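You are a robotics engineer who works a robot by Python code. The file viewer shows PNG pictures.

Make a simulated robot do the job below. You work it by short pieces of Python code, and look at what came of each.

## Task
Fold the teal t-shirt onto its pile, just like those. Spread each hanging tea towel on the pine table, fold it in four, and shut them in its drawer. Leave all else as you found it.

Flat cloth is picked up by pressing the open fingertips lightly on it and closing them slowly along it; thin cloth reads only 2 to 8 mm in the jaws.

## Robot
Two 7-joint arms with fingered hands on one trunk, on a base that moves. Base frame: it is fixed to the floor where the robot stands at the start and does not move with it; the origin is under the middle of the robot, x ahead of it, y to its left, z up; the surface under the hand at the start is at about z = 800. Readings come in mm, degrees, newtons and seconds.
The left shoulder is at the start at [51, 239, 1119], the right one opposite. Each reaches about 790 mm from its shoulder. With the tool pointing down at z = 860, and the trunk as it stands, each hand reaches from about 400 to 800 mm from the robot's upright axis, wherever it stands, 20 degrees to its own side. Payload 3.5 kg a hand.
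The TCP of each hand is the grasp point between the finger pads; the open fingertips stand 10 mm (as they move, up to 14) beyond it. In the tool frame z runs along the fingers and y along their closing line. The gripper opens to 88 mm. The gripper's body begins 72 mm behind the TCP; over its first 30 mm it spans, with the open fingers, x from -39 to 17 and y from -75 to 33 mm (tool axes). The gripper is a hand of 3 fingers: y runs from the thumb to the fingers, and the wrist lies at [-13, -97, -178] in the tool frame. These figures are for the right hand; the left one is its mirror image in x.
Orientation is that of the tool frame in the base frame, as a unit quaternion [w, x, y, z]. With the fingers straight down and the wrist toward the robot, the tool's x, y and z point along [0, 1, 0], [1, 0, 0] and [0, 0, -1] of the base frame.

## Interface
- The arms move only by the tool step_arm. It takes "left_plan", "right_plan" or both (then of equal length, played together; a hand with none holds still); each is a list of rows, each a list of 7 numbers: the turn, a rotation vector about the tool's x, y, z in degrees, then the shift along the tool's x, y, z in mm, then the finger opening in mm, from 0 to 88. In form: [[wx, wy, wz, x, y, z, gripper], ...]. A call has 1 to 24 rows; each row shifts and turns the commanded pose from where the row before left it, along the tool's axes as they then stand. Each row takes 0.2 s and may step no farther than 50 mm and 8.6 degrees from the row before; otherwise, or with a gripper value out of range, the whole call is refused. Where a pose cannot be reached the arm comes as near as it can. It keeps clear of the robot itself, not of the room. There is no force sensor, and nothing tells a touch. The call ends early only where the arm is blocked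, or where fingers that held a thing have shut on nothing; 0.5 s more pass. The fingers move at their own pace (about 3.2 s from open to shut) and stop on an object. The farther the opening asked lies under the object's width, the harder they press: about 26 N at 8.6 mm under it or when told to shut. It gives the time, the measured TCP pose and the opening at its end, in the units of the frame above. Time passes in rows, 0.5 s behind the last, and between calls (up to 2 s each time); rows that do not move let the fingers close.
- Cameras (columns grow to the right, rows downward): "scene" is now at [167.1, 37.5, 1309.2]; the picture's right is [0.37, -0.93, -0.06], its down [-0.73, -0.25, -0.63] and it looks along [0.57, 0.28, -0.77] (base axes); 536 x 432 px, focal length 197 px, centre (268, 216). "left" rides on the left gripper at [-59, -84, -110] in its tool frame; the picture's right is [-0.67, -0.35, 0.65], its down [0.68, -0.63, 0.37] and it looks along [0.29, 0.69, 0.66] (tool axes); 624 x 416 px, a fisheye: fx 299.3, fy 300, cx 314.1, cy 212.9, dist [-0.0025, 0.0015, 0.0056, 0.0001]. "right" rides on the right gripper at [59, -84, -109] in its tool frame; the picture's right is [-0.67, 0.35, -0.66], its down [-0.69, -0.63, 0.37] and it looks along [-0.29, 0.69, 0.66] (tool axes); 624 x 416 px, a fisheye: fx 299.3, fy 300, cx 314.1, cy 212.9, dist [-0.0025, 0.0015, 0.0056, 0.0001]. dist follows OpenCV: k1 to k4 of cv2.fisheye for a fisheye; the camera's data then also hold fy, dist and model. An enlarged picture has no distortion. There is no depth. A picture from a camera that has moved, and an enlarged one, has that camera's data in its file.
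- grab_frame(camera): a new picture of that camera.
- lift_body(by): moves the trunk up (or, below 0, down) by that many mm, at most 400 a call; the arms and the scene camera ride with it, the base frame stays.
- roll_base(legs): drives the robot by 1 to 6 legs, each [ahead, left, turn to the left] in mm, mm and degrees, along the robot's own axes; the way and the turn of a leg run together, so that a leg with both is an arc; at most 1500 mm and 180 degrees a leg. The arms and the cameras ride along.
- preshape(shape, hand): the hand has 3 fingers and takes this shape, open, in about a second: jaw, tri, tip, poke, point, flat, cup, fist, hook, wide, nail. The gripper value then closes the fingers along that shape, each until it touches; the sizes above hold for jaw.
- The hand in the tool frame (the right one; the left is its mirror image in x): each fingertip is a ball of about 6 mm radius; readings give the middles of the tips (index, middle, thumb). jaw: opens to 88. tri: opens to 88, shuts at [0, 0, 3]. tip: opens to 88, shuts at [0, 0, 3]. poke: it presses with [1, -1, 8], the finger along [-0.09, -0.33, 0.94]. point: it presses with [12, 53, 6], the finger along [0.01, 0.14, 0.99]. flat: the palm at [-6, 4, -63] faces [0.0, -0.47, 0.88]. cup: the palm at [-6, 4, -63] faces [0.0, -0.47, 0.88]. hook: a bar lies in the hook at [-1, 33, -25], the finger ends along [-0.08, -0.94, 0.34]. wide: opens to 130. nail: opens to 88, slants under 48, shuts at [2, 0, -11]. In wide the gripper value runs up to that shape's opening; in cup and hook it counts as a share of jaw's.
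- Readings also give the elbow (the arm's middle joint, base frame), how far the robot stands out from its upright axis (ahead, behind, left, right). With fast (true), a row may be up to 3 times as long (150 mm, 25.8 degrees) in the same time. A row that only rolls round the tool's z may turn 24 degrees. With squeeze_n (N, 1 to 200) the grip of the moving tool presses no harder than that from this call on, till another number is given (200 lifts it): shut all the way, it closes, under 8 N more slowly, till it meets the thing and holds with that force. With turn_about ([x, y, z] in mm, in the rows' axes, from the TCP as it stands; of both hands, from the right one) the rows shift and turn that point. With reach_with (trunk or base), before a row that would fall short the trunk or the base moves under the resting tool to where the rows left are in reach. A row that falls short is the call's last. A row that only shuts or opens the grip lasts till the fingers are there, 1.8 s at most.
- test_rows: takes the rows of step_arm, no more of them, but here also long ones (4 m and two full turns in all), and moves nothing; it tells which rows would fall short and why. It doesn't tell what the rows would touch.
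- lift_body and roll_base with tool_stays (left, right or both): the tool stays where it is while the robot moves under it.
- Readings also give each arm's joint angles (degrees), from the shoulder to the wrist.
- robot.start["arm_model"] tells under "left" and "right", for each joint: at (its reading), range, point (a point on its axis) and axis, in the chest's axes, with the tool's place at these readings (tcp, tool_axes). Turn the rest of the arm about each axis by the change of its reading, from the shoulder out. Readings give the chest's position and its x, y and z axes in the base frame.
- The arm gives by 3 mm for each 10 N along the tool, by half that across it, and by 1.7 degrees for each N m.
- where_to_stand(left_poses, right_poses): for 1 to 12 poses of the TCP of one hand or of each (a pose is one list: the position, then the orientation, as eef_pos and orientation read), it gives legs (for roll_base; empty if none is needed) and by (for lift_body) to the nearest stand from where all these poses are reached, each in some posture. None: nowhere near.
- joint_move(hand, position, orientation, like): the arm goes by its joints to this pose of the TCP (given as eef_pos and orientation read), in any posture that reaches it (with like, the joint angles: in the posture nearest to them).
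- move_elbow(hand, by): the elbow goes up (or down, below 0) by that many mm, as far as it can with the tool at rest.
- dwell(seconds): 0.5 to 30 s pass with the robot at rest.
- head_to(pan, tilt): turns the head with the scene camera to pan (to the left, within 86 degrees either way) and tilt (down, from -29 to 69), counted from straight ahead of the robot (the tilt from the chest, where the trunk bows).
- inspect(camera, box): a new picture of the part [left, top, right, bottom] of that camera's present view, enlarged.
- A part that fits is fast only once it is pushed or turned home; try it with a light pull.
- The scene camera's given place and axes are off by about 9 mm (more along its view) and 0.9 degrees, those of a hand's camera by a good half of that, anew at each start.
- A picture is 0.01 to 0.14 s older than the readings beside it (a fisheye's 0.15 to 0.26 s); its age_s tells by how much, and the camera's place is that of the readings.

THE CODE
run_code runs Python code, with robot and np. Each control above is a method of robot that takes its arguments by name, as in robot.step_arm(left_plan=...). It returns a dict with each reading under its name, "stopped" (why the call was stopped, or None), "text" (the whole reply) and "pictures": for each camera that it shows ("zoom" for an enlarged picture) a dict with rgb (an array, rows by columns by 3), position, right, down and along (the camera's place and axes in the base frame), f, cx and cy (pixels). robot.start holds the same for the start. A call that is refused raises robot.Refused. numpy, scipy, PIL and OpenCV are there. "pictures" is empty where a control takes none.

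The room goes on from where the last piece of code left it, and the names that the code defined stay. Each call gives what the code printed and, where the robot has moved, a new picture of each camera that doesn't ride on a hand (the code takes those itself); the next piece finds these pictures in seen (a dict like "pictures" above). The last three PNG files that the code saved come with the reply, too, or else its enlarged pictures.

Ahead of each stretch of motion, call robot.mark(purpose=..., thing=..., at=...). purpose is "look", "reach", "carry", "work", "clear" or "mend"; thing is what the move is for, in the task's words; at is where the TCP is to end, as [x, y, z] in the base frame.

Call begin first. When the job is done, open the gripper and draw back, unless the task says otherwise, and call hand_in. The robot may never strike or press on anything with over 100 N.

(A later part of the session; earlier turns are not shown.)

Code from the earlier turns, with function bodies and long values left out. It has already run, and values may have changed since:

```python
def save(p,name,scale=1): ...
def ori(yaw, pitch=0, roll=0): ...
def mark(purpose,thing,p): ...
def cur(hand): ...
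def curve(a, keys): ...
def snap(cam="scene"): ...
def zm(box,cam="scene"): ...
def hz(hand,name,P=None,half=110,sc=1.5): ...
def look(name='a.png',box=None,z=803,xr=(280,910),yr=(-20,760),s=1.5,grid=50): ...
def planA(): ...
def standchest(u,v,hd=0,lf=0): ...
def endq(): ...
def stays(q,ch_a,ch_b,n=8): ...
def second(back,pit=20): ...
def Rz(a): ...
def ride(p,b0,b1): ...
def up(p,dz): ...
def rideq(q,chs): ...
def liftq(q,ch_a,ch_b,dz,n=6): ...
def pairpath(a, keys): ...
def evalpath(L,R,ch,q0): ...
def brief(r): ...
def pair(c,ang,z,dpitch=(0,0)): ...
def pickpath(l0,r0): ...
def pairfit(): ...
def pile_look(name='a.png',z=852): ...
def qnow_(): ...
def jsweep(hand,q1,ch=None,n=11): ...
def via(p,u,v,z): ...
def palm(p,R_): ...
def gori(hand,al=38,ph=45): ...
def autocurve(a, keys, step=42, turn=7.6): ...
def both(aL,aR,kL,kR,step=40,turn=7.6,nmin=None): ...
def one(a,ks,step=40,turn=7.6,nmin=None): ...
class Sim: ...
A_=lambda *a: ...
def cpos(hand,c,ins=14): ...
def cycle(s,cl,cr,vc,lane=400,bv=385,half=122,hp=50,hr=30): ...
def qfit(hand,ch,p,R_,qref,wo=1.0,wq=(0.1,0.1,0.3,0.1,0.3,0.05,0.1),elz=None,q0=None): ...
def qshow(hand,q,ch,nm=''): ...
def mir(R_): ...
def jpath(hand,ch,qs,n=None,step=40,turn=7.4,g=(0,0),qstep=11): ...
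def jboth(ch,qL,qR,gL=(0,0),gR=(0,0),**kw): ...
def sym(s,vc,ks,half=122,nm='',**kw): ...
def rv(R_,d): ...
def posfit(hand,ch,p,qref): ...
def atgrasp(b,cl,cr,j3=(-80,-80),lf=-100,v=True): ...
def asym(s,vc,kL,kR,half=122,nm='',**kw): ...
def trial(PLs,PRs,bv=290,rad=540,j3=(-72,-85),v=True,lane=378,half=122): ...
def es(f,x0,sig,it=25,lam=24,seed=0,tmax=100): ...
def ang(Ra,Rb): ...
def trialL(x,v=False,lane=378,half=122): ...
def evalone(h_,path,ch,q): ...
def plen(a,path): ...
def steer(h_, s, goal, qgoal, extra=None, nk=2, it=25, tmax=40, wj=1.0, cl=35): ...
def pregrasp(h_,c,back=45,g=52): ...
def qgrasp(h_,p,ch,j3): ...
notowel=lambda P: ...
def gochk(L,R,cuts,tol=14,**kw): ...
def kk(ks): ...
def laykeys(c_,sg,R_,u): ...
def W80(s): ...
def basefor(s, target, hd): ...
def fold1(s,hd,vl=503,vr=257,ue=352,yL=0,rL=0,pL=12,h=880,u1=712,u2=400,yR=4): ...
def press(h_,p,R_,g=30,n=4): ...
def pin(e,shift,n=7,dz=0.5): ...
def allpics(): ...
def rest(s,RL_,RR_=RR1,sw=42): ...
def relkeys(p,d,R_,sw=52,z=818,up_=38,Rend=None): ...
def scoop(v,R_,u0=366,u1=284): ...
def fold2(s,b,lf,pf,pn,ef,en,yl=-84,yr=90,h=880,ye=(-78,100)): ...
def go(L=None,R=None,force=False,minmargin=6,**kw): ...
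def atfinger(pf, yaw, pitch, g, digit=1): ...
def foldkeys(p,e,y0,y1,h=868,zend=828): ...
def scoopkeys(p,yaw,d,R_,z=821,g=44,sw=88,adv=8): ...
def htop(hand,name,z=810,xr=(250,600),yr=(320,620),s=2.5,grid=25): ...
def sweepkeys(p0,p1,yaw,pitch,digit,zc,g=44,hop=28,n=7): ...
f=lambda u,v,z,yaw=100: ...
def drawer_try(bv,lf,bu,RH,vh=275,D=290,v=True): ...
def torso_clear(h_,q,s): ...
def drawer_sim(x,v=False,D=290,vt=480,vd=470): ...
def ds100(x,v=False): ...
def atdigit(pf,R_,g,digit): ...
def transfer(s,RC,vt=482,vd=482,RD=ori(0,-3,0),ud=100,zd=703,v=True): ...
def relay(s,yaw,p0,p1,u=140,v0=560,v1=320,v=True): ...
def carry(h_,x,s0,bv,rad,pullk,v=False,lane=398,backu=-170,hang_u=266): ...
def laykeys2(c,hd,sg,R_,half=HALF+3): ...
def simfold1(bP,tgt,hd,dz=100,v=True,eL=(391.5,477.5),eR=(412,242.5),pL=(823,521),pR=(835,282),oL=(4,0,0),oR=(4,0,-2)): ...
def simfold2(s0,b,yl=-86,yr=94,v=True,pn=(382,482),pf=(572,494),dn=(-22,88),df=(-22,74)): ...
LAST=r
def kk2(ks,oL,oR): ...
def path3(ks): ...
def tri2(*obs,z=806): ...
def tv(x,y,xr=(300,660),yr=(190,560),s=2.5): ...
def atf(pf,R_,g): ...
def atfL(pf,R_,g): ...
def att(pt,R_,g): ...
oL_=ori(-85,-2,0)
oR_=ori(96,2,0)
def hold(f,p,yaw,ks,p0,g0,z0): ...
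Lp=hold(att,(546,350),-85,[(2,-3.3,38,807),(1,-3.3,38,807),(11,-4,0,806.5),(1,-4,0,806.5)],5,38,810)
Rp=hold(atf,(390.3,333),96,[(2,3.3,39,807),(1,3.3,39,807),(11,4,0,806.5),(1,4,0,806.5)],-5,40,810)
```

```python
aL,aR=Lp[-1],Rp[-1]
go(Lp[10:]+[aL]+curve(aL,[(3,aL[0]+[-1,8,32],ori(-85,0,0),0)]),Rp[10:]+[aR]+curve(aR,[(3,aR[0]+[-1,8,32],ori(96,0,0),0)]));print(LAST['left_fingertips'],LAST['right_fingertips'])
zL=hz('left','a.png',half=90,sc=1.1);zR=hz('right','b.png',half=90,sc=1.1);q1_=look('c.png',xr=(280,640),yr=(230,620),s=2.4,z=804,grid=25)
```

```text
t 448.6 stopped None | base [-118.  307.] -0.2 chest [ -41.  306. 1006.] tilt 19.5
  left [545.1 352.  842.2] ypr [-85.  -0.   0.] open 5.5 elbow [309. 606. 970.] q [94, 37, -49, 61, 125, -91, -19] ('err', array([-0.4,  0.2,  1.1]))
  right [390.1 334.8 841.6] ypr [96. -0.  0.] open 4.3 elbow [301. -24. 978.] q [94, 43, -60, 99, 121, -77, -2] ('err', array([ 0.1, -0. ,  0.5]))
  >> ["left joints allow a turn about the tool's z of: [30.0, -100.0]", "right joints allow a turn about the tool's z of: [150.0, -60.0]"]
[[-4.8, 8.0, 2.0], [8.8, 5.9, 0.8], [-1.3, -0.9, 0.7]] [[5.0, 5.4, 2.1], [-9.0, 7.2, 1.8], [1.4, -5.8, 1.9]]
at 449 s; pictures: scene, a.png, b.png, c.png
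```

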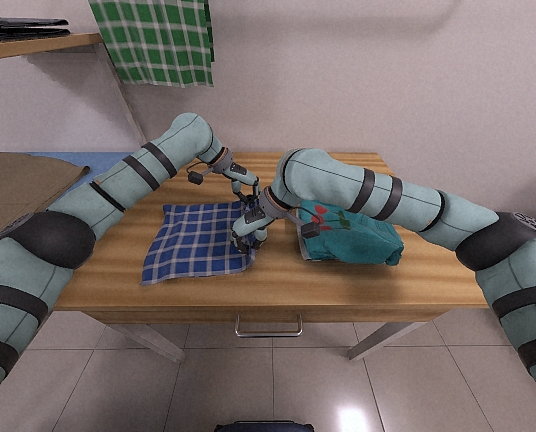

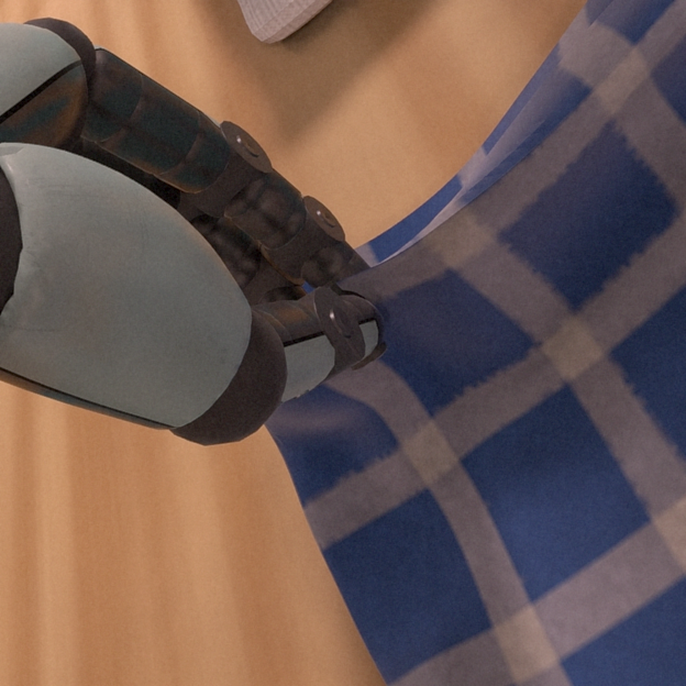

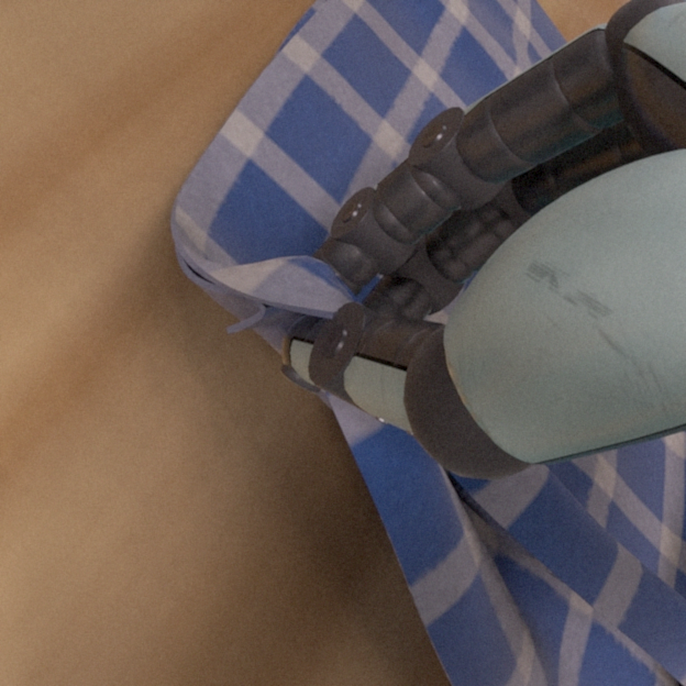

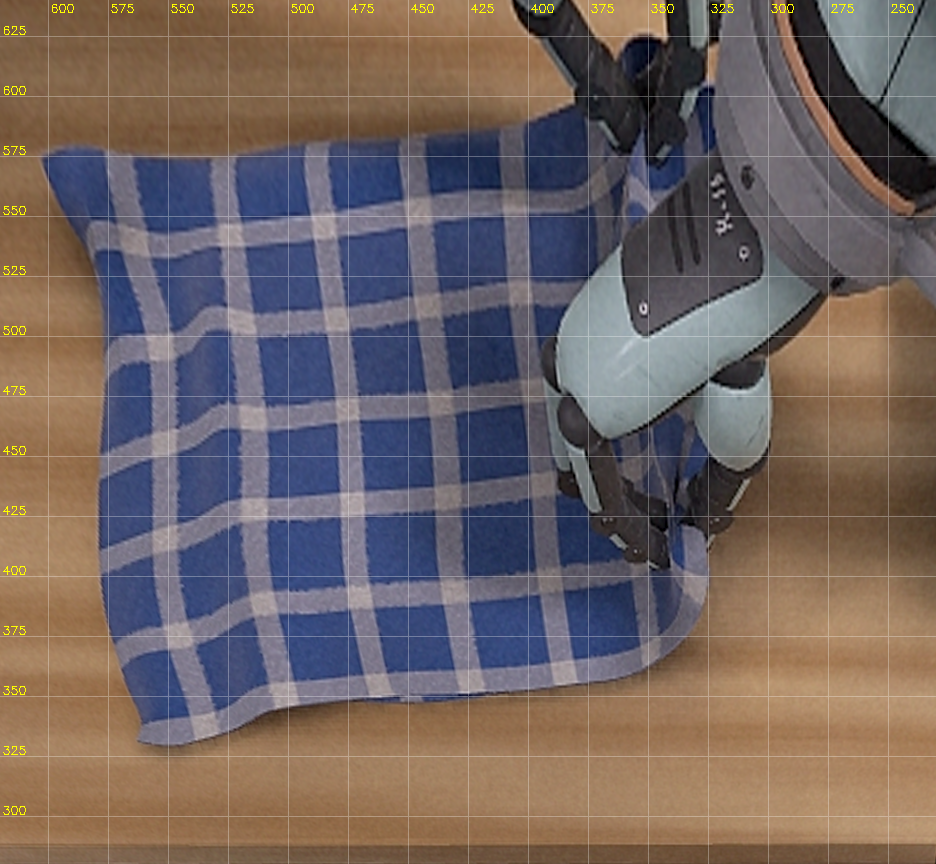

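```python
oL_=ori(-85,3,0);oR_=ori(95,-3,0)
Lp=curve(cur('left'),[(2,A_(540,392,872),ori(-85,0,0),0),(3,A_(529,470,872),oL_,0),(3,A_(523,528,828),oL_,0)])
Rp=curve(cur('right'),[(2,A_(386,376,872),ori(96,0,0),0),(3,A_(375,456,872),oR_,0),(3,A_(368,515,828),oR_,0)])
s=Sim();s.arms(Lp,Rp);print(W80(s))
mark('work','blue tea towel: second fold',Rp[-1][0])
go(Lp,Rp)
zL=hz('left','a.png',half=130,sc=1.2);zR=hz('right','b.png',half=130,sc=1.2);q1_=look('c.png',xr=(280,640),yr=(350,640),s=2.6,z=806,grid=25)
```

```text
arms[8]: err 0.0 margin 26 dq 5 clear (45, 'hump') aa 87 | l [79, 58, -40, 69, 138, -98, -31] el [256, 720, 953] | r [106, 11, -67, 70, 113, -73, 3] el [309, 154, 989]
{'hump': 45}
t 451.5 stopped None | base [-118.  307.] -0.2 chest [ -42.  308. 1006.] tilt 19.5
  left [523.7 528.2 828. ] ypr [-84.9   3.   -0. ] open 5.3 elbow [254. 721. 952.] q [79, 57, -39, 70, 137, -99, -30] ('err', array([0.7, 0.2, 0. ]))
  right [368.1 515.4 827.9] ypr [95.2 -3.   0.2] open 4.3 elbow [307. 152. 990.] q [106, 12, -66, 71, 113, -74, 4] ('err', array([ 0.1,  0.4, -0.1]))
  >> ["left joints allow a turn about the tool's z of: [40.0, -100.0]", "right joints allow a turn about the tool's z of: [70.0, -30.0]"]
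at 452 s; pictures: scene, a.png, b.png, c.png
```

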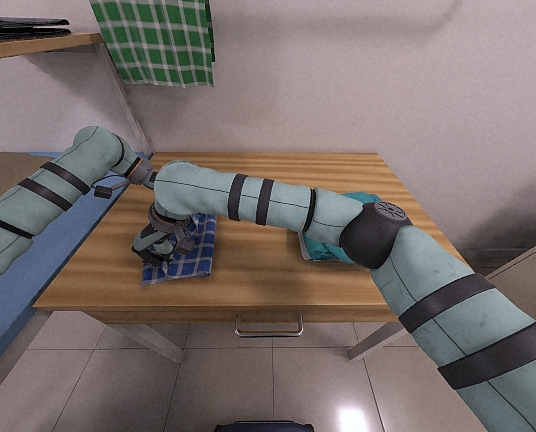

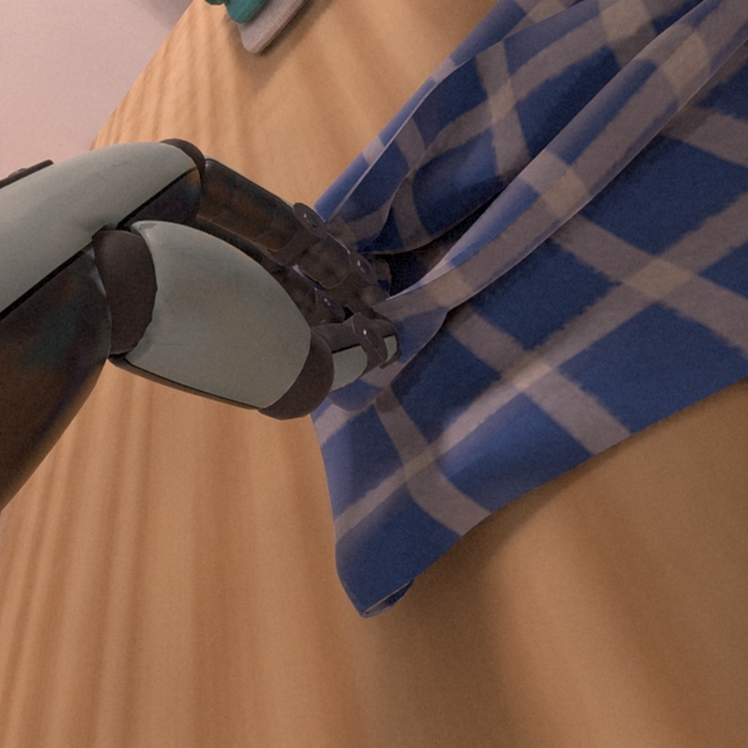

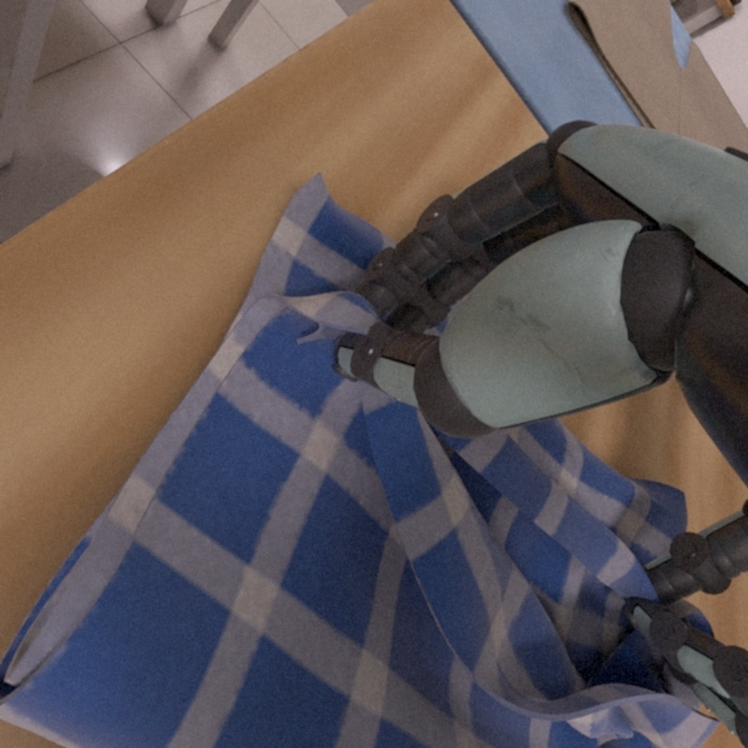

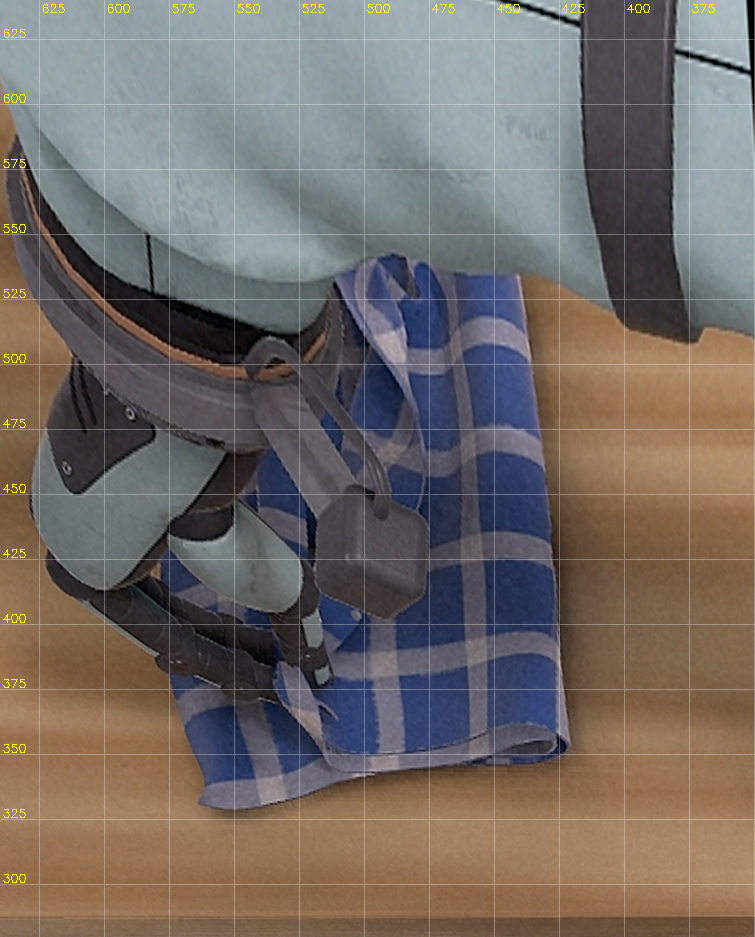

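```python
zR=hz('right','a.png',P=A_(480,500,820),half=70,sc=1.4);zL=hz('left','b.png',P=A_(480,505,820),half=80,sc=1.4)
pr=htop('right','c.png',z=812,xr=(320,600),yr=(400,620),s=3.2,grid=25)
```

```text
at 452 s; pictures: a.png, b.png, c.png
```

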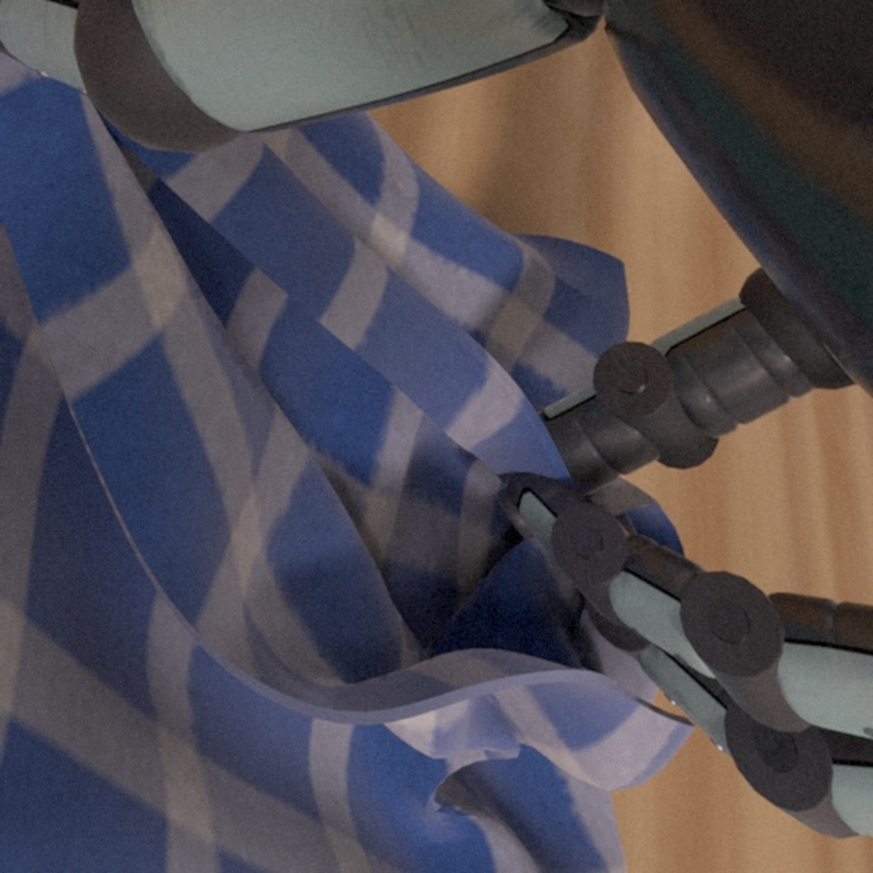

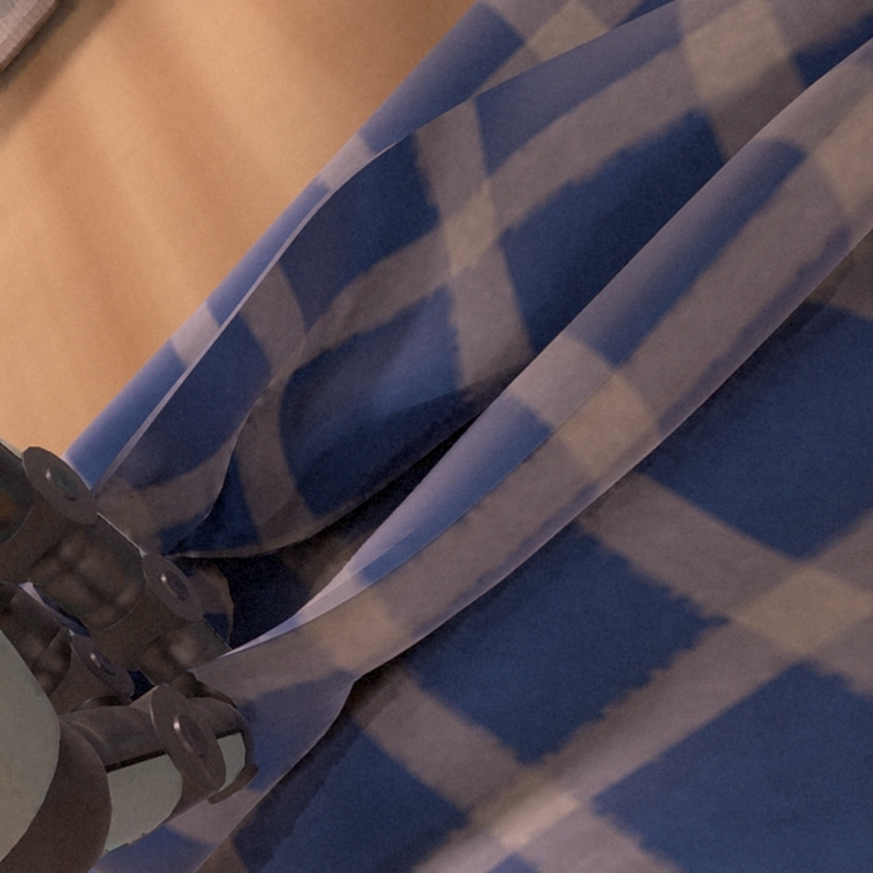

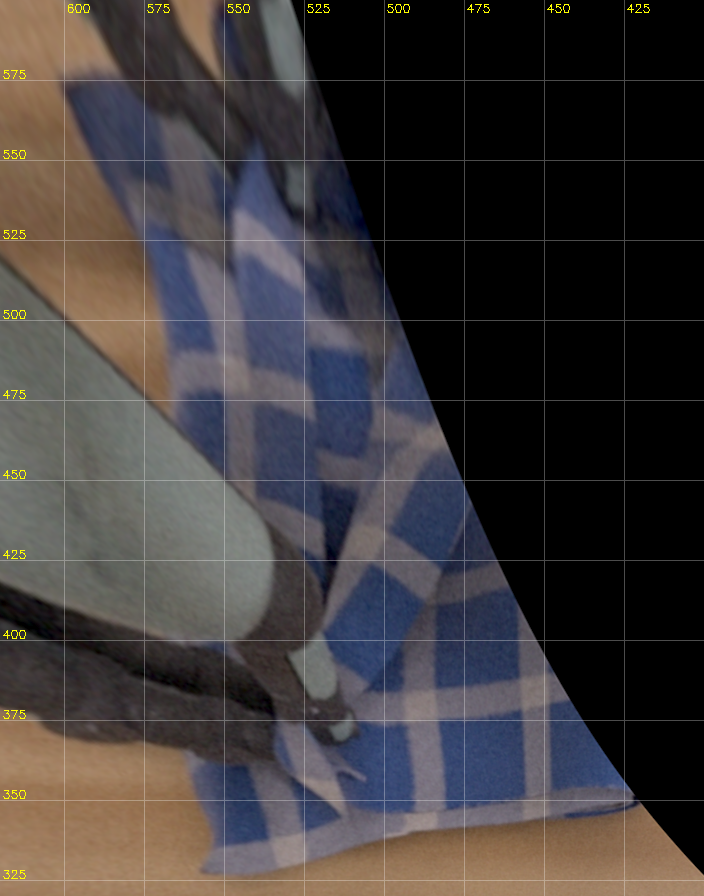

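```python
Lp=curve(cur('left'),[(2,A_(522,542,827),oL_,0),(5,A_(521,555,825),ori(-85,0,0),24),(4,A_(519,580,824),ori(-85,0,0),24),(2,A_(518,580,872),ori(-85,0,0),28)])
Rp=curve(cur('right'),[(2,A_(367,529,826),oR_,0),(11,A_(367,529,826),oR_,0)])
s=Sim();s.arms(Lp,Rp);print(W80(s))
go(Lp,Rp)
zL=hz('left','a.png',P=A_(490,520,820),half=110,sc=1.3);zR=hz('right','b.png',P=A_(470,520,820),half=90,sc=1.3);q1_=look('c.png',xr=(280,640),yr=(350,640),s=2.6,z=806,grid=25)
```

```text
arms[13]: err 0.0 margin 20 dq 4 clear (46, 'hump') aa 87 | l [83, 63, -39, 66, 144, -108, -28] el [249, 735, 982] | r [107, 8, -67, 66, 112, -74, 2] el [305, 169, 988]
{'shelf': 60, 'hump': 46}
t 455.2 stopped None | base [-118.  307.] -0.2 chest [ -42.  308. 1006.] tilt 19.5
  left [518.4 580.2 871.9] ypr [-84.9   0.2  -0. ] open 27.1 elbow [245. 737. 982.] q [83, 63, -39, 67, 144, -108, -27] ('err', array([ 0.4,  0.2, -0.1]))
  right [366.2 528.8 826. ] ypr [95.2 -3.   0.2] open 4.3 elbow [304. 166. 989.] q [107, 9, -66, 68, 112, -74, 3] ('err', array([-0.8, -0.2,  0. ]))
  >> ["left joints allow a turn about the tool's z of: [30.0, -160.0]", "right joints allow a turn about the tool's z of: [60.0, -30.0]"]
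at 455 s; pictures: scene, a.png, b.png, c.png
```

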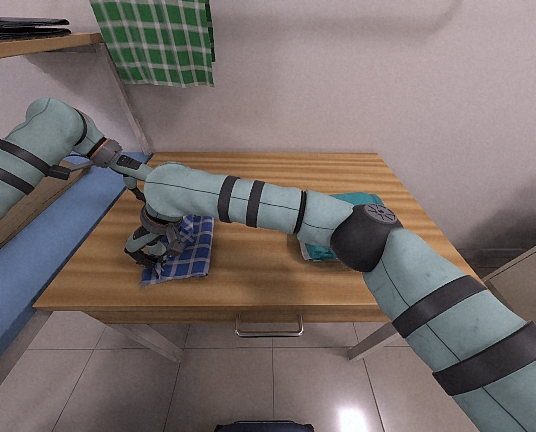

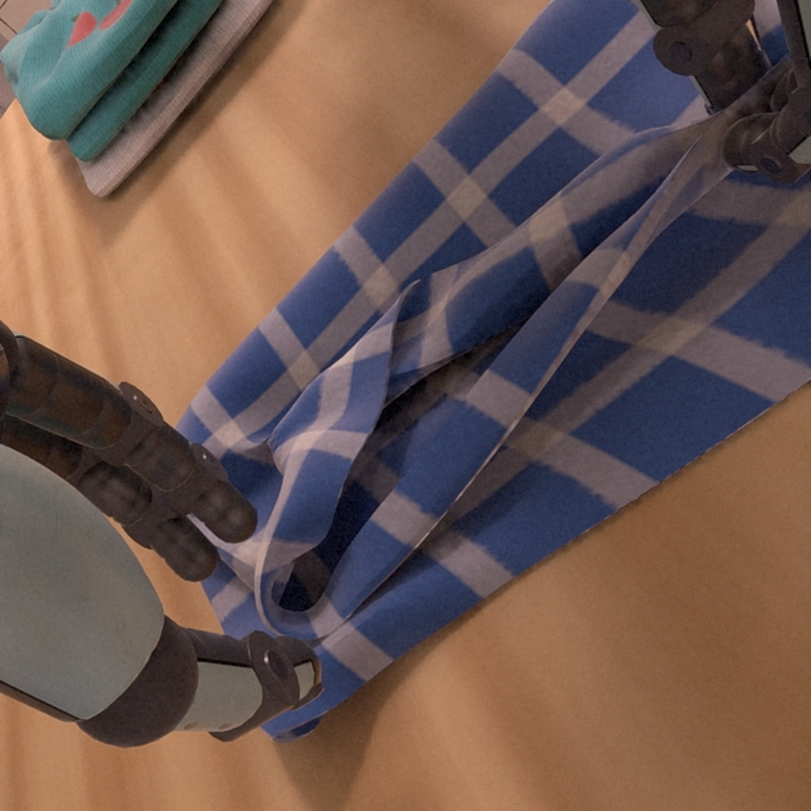

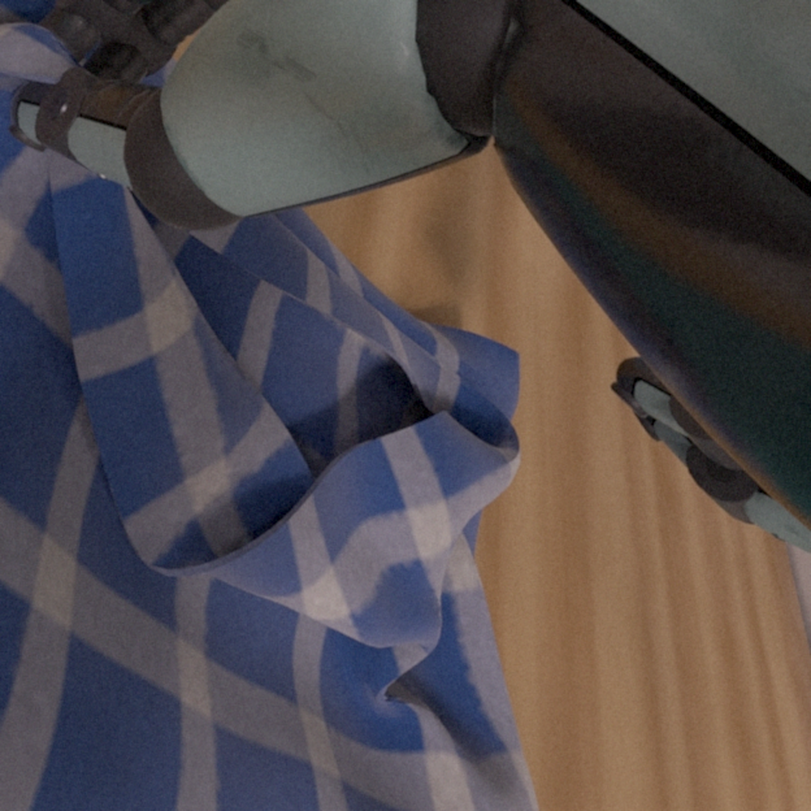

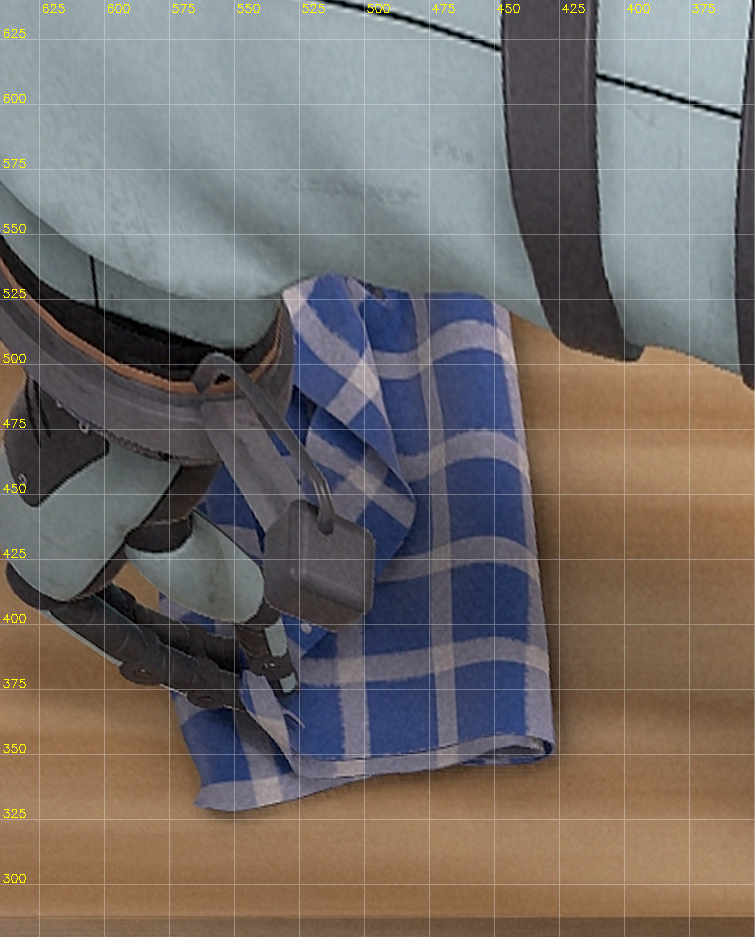

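```python
oR_=ori(95,9,0)
Rp=curve(cur('right'),[(7,)+att((370,500,821),ori(95,3,0),38),(1,)+att((370,500,815.5),oR_,38),(7,)+att((365,560,815.5),oR_,38),(2,)+att((368,553,858),oR_,38),(3,)+att((428,468,856),oR_,38)])
s=Sim();s.arms(None,Rp);print(W80(s))
go(None,Rp)
zL=hz('left','a.png',P=A_(450,520,820),half=120,sc=1.3);pr=htop('right','b.png',z=808,xr=(320,600),yr=(400,620),s=3.2,grid=25);q1_=look('c.png',xr=(280,640),yr=(350,640),s=2.6,z=808,grid=25)
```

```text
arms[20]: err 0.0 margin 25 dq 5 clear (11, 'hump') aa 92 | l [83, 63, -39, 67, 144, -108, -27] el [249, 735, 984] | r [101, 16, -56, 66, 117, -72, -11] el [315, 122, 972]
{'pile': 35, 'hump': 11}
t 459.7 stopped None | base [-118.  307.] -0.2 chest [ -41.  307. 1006.] tilt 19.5
  left [518.4 580.3 871.9] ypr [-84.9   0.2   0.1] open 27.1 elbow [245. 738. 982.] q [83, 63, -39, 67, 144, -108, -27] ('err', array([ 0.4,  0.3, -0.1]))
  right [425.4 492.2 863.6] ypr [95.2  9.  -0.1] open 36.7 elbow [313. 119. 973.] q [101, 17, -56, 68, 116, -72, -10] ('err', array([-0.5,  0.1,  0.7]))
  >> ["right joints allow a turn about the tool's z of: [110.0, -30.0]"]
at 460 s; pictures: scene, a.png, b.png, c.png
```

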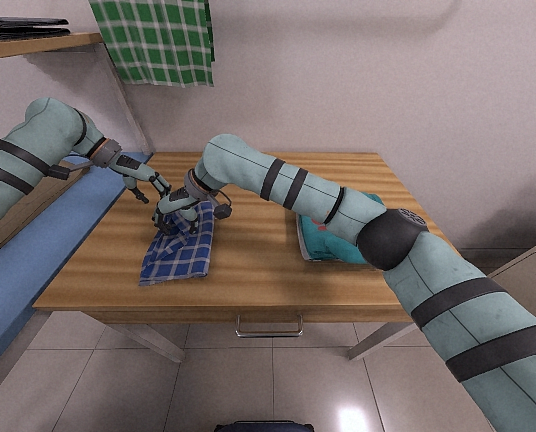

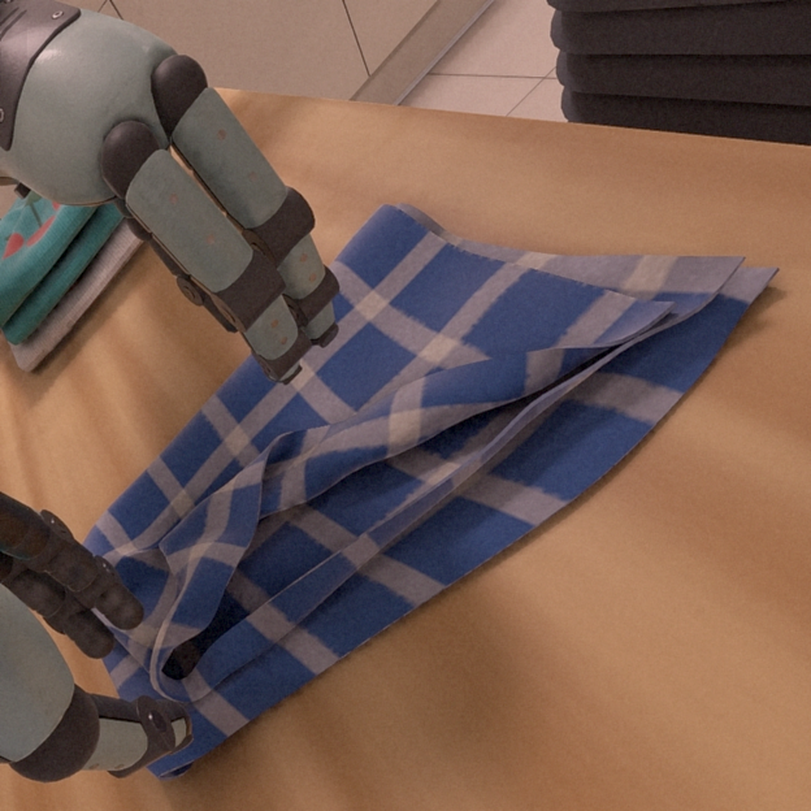

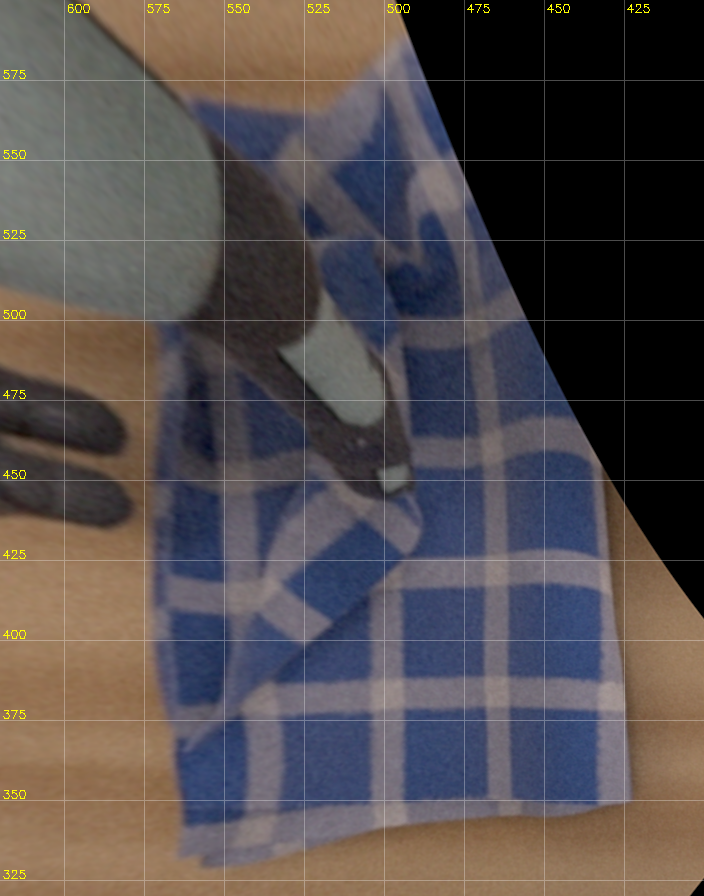

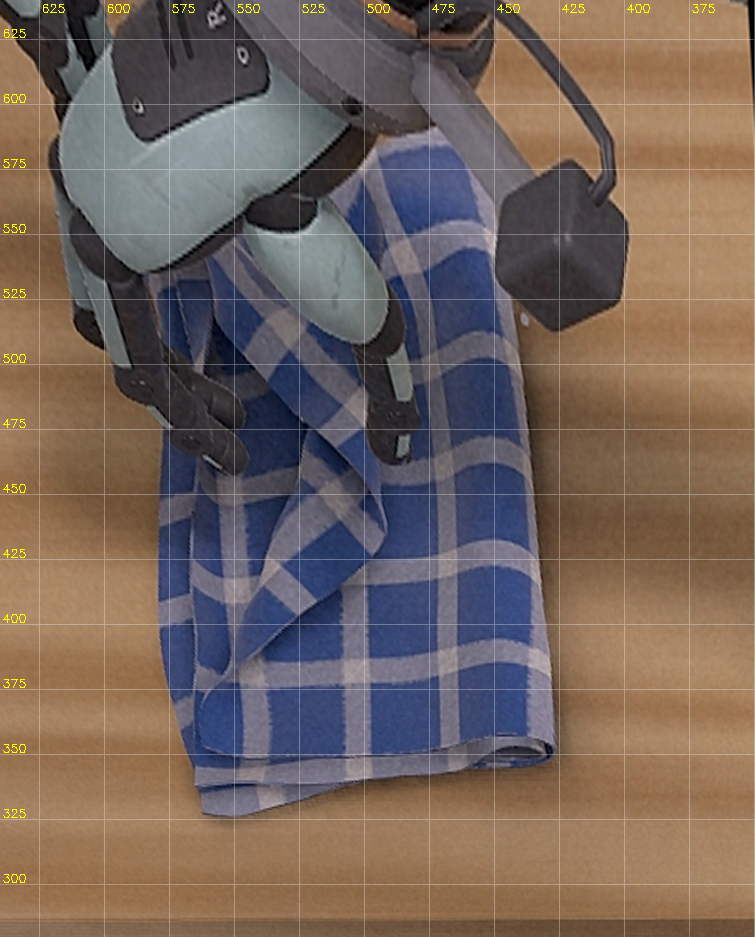

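```python
Rp=curve(cur('right'),[(2,)+att((430,470,815),oR_,38),(8,)+att((424,556,815),oR_,38),(2,)+att((426,548,858),oR_,38),(3,)+att((470,465,862),oR_,38)])
Lp=curve(cur('left'),[(4,A_(545,590,880),ori(-85,0,0),28)])
s=Sim();s.arms(Lp,Rp);print(W80(s))
go(Lp,Rp)
zL=hz('left','a.png',P=A_(480,520,820),half=120,sc=1.3);pr=htop('right','b.png',z=808,xr=(320,600),yr=(400,620),s=3.2,grid=25);q1_=look('c.png',xr=(280,640),yr=(350,640),s=2.6,z=808,grid=25)
```

```text
arms[15]: err 0.0 margin 18 dq 5 clear (8, 'hump') aa 91 | l [88, 58, -40, 52, 145, -114, -32] el [270, 708, 993] | r [104, 11, -52, 49, 121, -78, -21] el [310, 150, 981]
{'pile': 33, 'shelf': 47, 'hump': 8}
t 463.2 stopped None | base [-118.  307.] -0.2 chest [ -41.  307. 1005.] tilt 19.5
  left [545.4 589.9 880.1] ypr [-84.9   0.2   0.1] open 27.4 elbow [266. 711. 993.] q [89, 58, -40, 54, 145, -114, -30] ('err', array([ 0.4, -0.1,  0.1]))
  right [468.  488.5 869.4] ypr [95.1  9.  -0. ] open 36.7 elbow [311. 140. 996.] q [107, 14, -59, 52, 127, -74, -22] ('err', array([ 0.1, -0.7,  0.5]))
  >> ["left joints allow a turn about the tool's z of: [20.0, -190.0]", "right joints allow a turn about the tool's z of: [100.0, -10.0]"]
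at 463 s; pictures: scene, a.png, b.png, c.png
```

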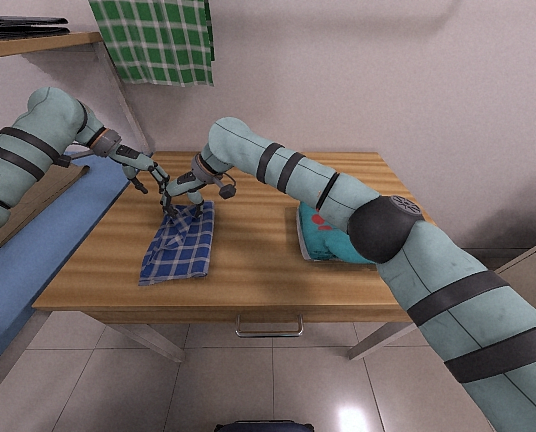

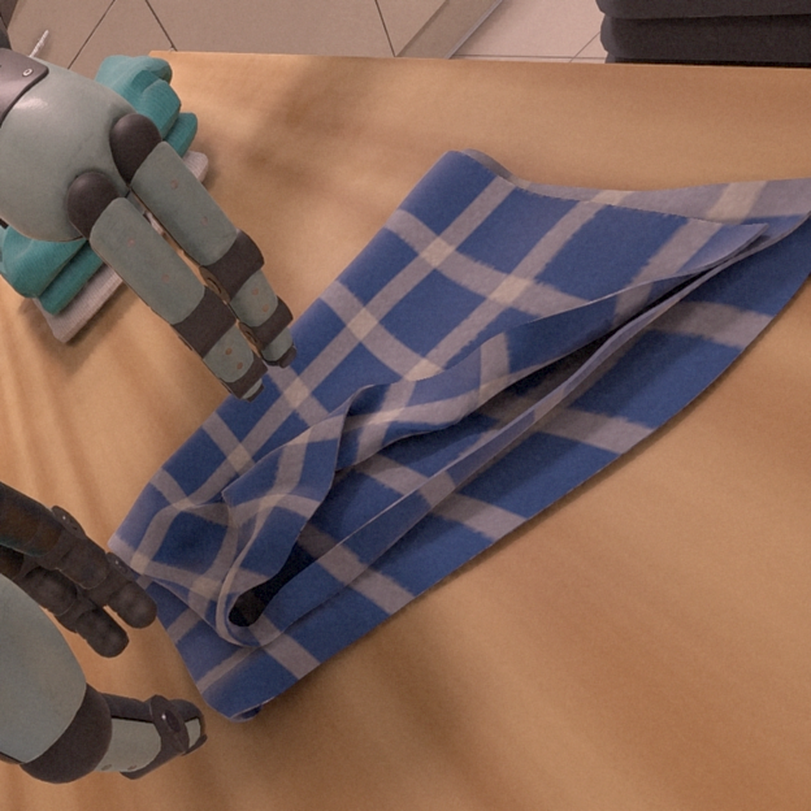

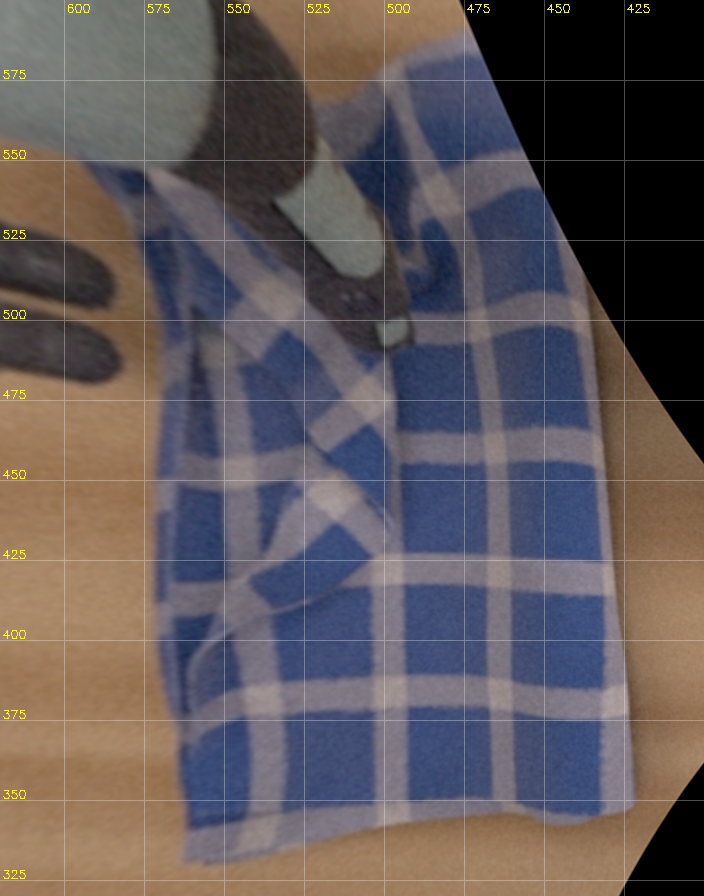

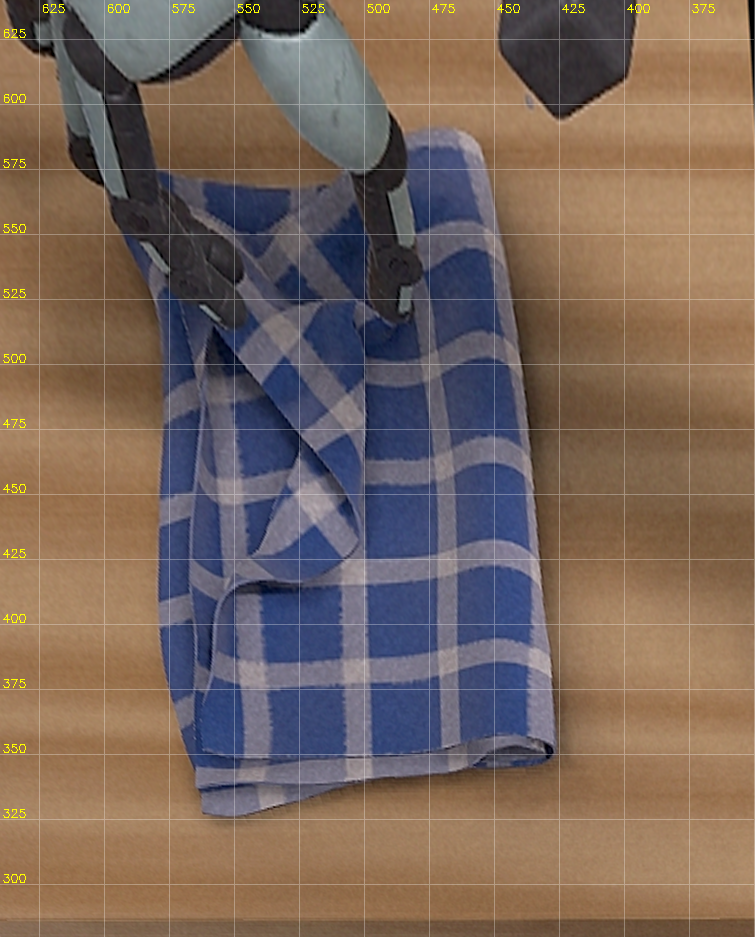

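```python
pr_old=pr;pl_old=snap('left')
Rp=curve(cur('right'),[(6,A_(400,330,895),ori(70,8,0),34)])
s=Sim();s.arms(None,Rp);print(W80(s))
mark('clear','blue tea towel, folded in four',Rp[-1][0])
go(None,Rp)
q1_=look('c.png',xr=(300,620),yr=(400,620),s=3.2,z=808,grid=25)
zL=hz('left','a.png',P=A_(510,520,820),half=60,sc=1.4);zR=hz('right','b.png',P=A_(490,510,820),half=50,sc=1.4)
```

```text
arms[6]: err 0.0 margin 33 dq 13 clear (48, 'hump') aa 160 | l [89, 58, -40, 54, 145, -114, -30] el [269, 709, 995] | r [104, 54, -68, 111, 103, -57, 27] el [289, -62, 1038]
{'hump': 48}
t 464.9 stopped None | base [-118.  307.] -0.2 chest [ -41.  307. 1004.] tilt 19.6
  left [545.7 589.8 879.8] ypr [-84.9   0.2  -0. ] open 27.4 elbow [266. 711. 992.] q [89, 58, -40, 54, 145, -114, -30] ('err', array([ 0.7, -0.2, -0.2]))
  right [399.3 329.5 895.2] ypr [69.7  8.   0.1] open 34.3 elbow [ 285.  -65. 1037.] q [104, 55, -67, 112, 103, -58, 29] ('err', array([-0.7, -0.5,  0.2]))
  >> ["right joints allow a turn about the tool's z of: [140.0, -80.0]"]
at 465 s; pictures: scene, c.png, a.png, b.png
```

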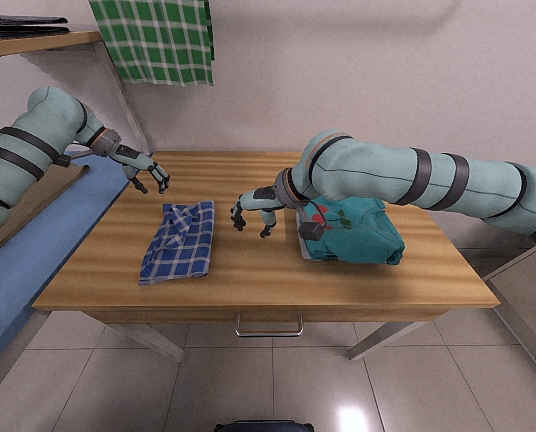

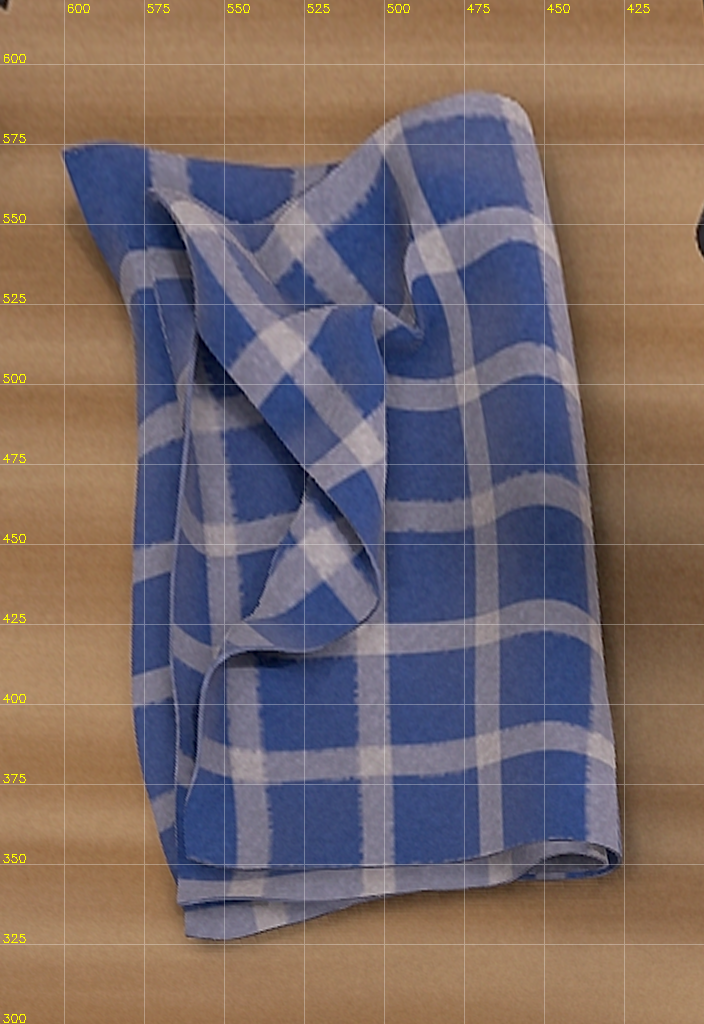

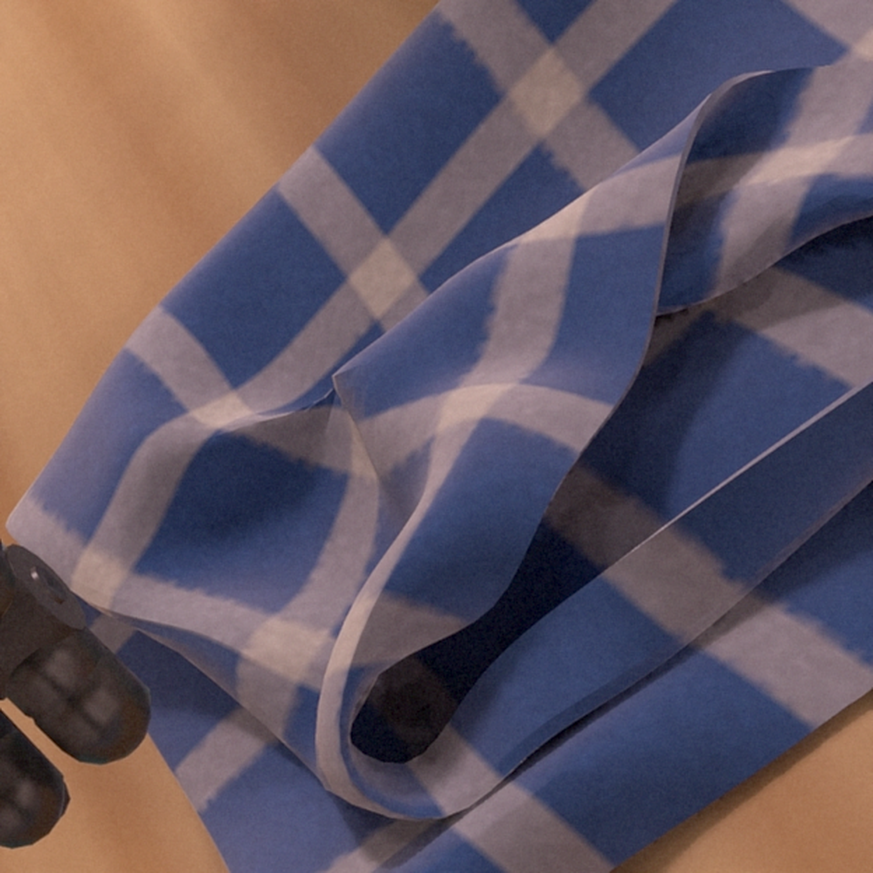

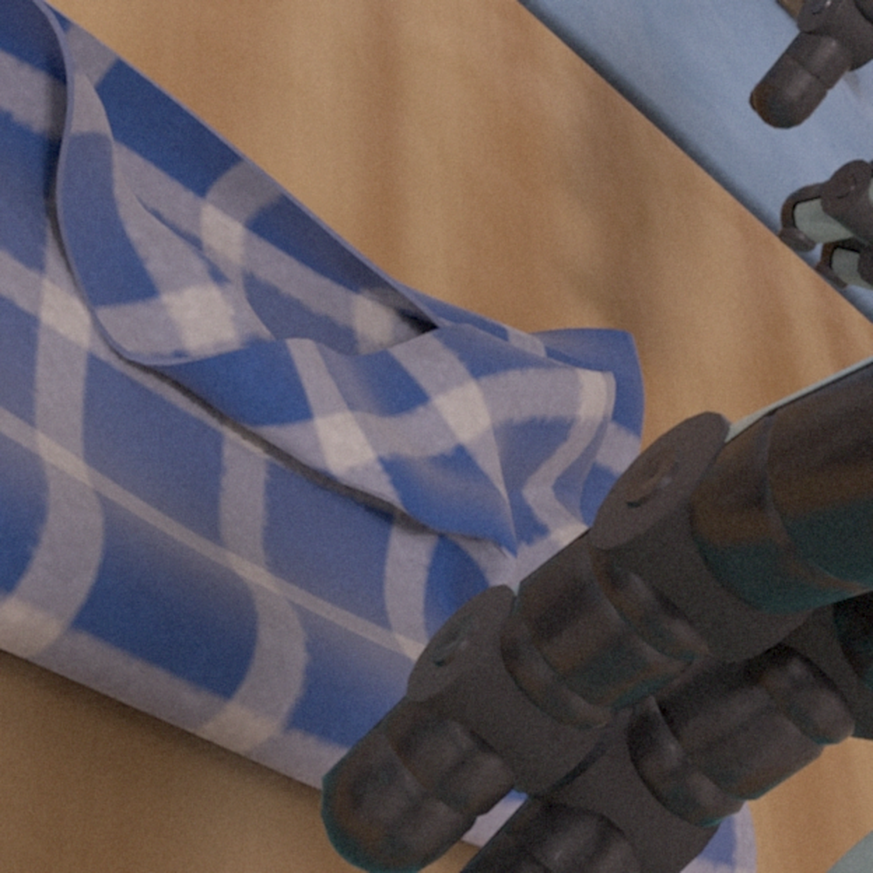

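```python
oL_=ori(-95,0,0)
Lp=curve(cur('left'),[(4,A_(482,481,862),oL_,3),(2,A_(480,479,819),oL_,3),(9,A_(512,566,819),oL_,3),(2,A_(518,572,868),oL_,3)])
s=Sim();s.arms(Lp,None);print(W80(s))
mark('mend','blue tea towel: pleat in the outer layer',(512,566,819))
go(Lp,None)
q1_=look('c.png',xr=(300,620),yr=(400,620),s=3.2,z=808,grid=25)
zL=hz('left','a.png',P=A_(490,520,820),half=100,sc=1.3);zR=hz('right','b.png',P=A_(490,510,820),half=50,sc=1.3)
```

```text
arms[17]: err 0.0 margin 15 dq 12 clear (70, 'shelf') aa 197 | l [85, 59, -40, 60, 149, -117, -33] el [263, 716, 982] | r [104, 55, -67, 112, 103, -58, 29] el [287, -67, 1040]
{}
t 468.8 stopped None | base [-118.  307.] -0.2 chest [ -41.  307. 1004.] tilt 19.5
  left [518.1 571.3 868.3] ypr [-95.  -0.   0.] open 2.9 elbow [259. 720. 985.] q [86, 60, -42, 61, 150, -116, -33] ('err', array([ 0.1, -0.7,  0.3]))
  right [398.9 329.2 895.4] ypr [69.8  8.   0.1] open 34.3 elbow [ 285.  -65. 1037.] q [103, 55, -67, 112, 103, -58, 28] ('err', array([-1.1, -0.8,  0.4]))
  >> ["left joints allow a turn about the tool's z of: [20.0, -170.0]"]
at 469 s; pictures: scene, c.png, a.png, b.png
```

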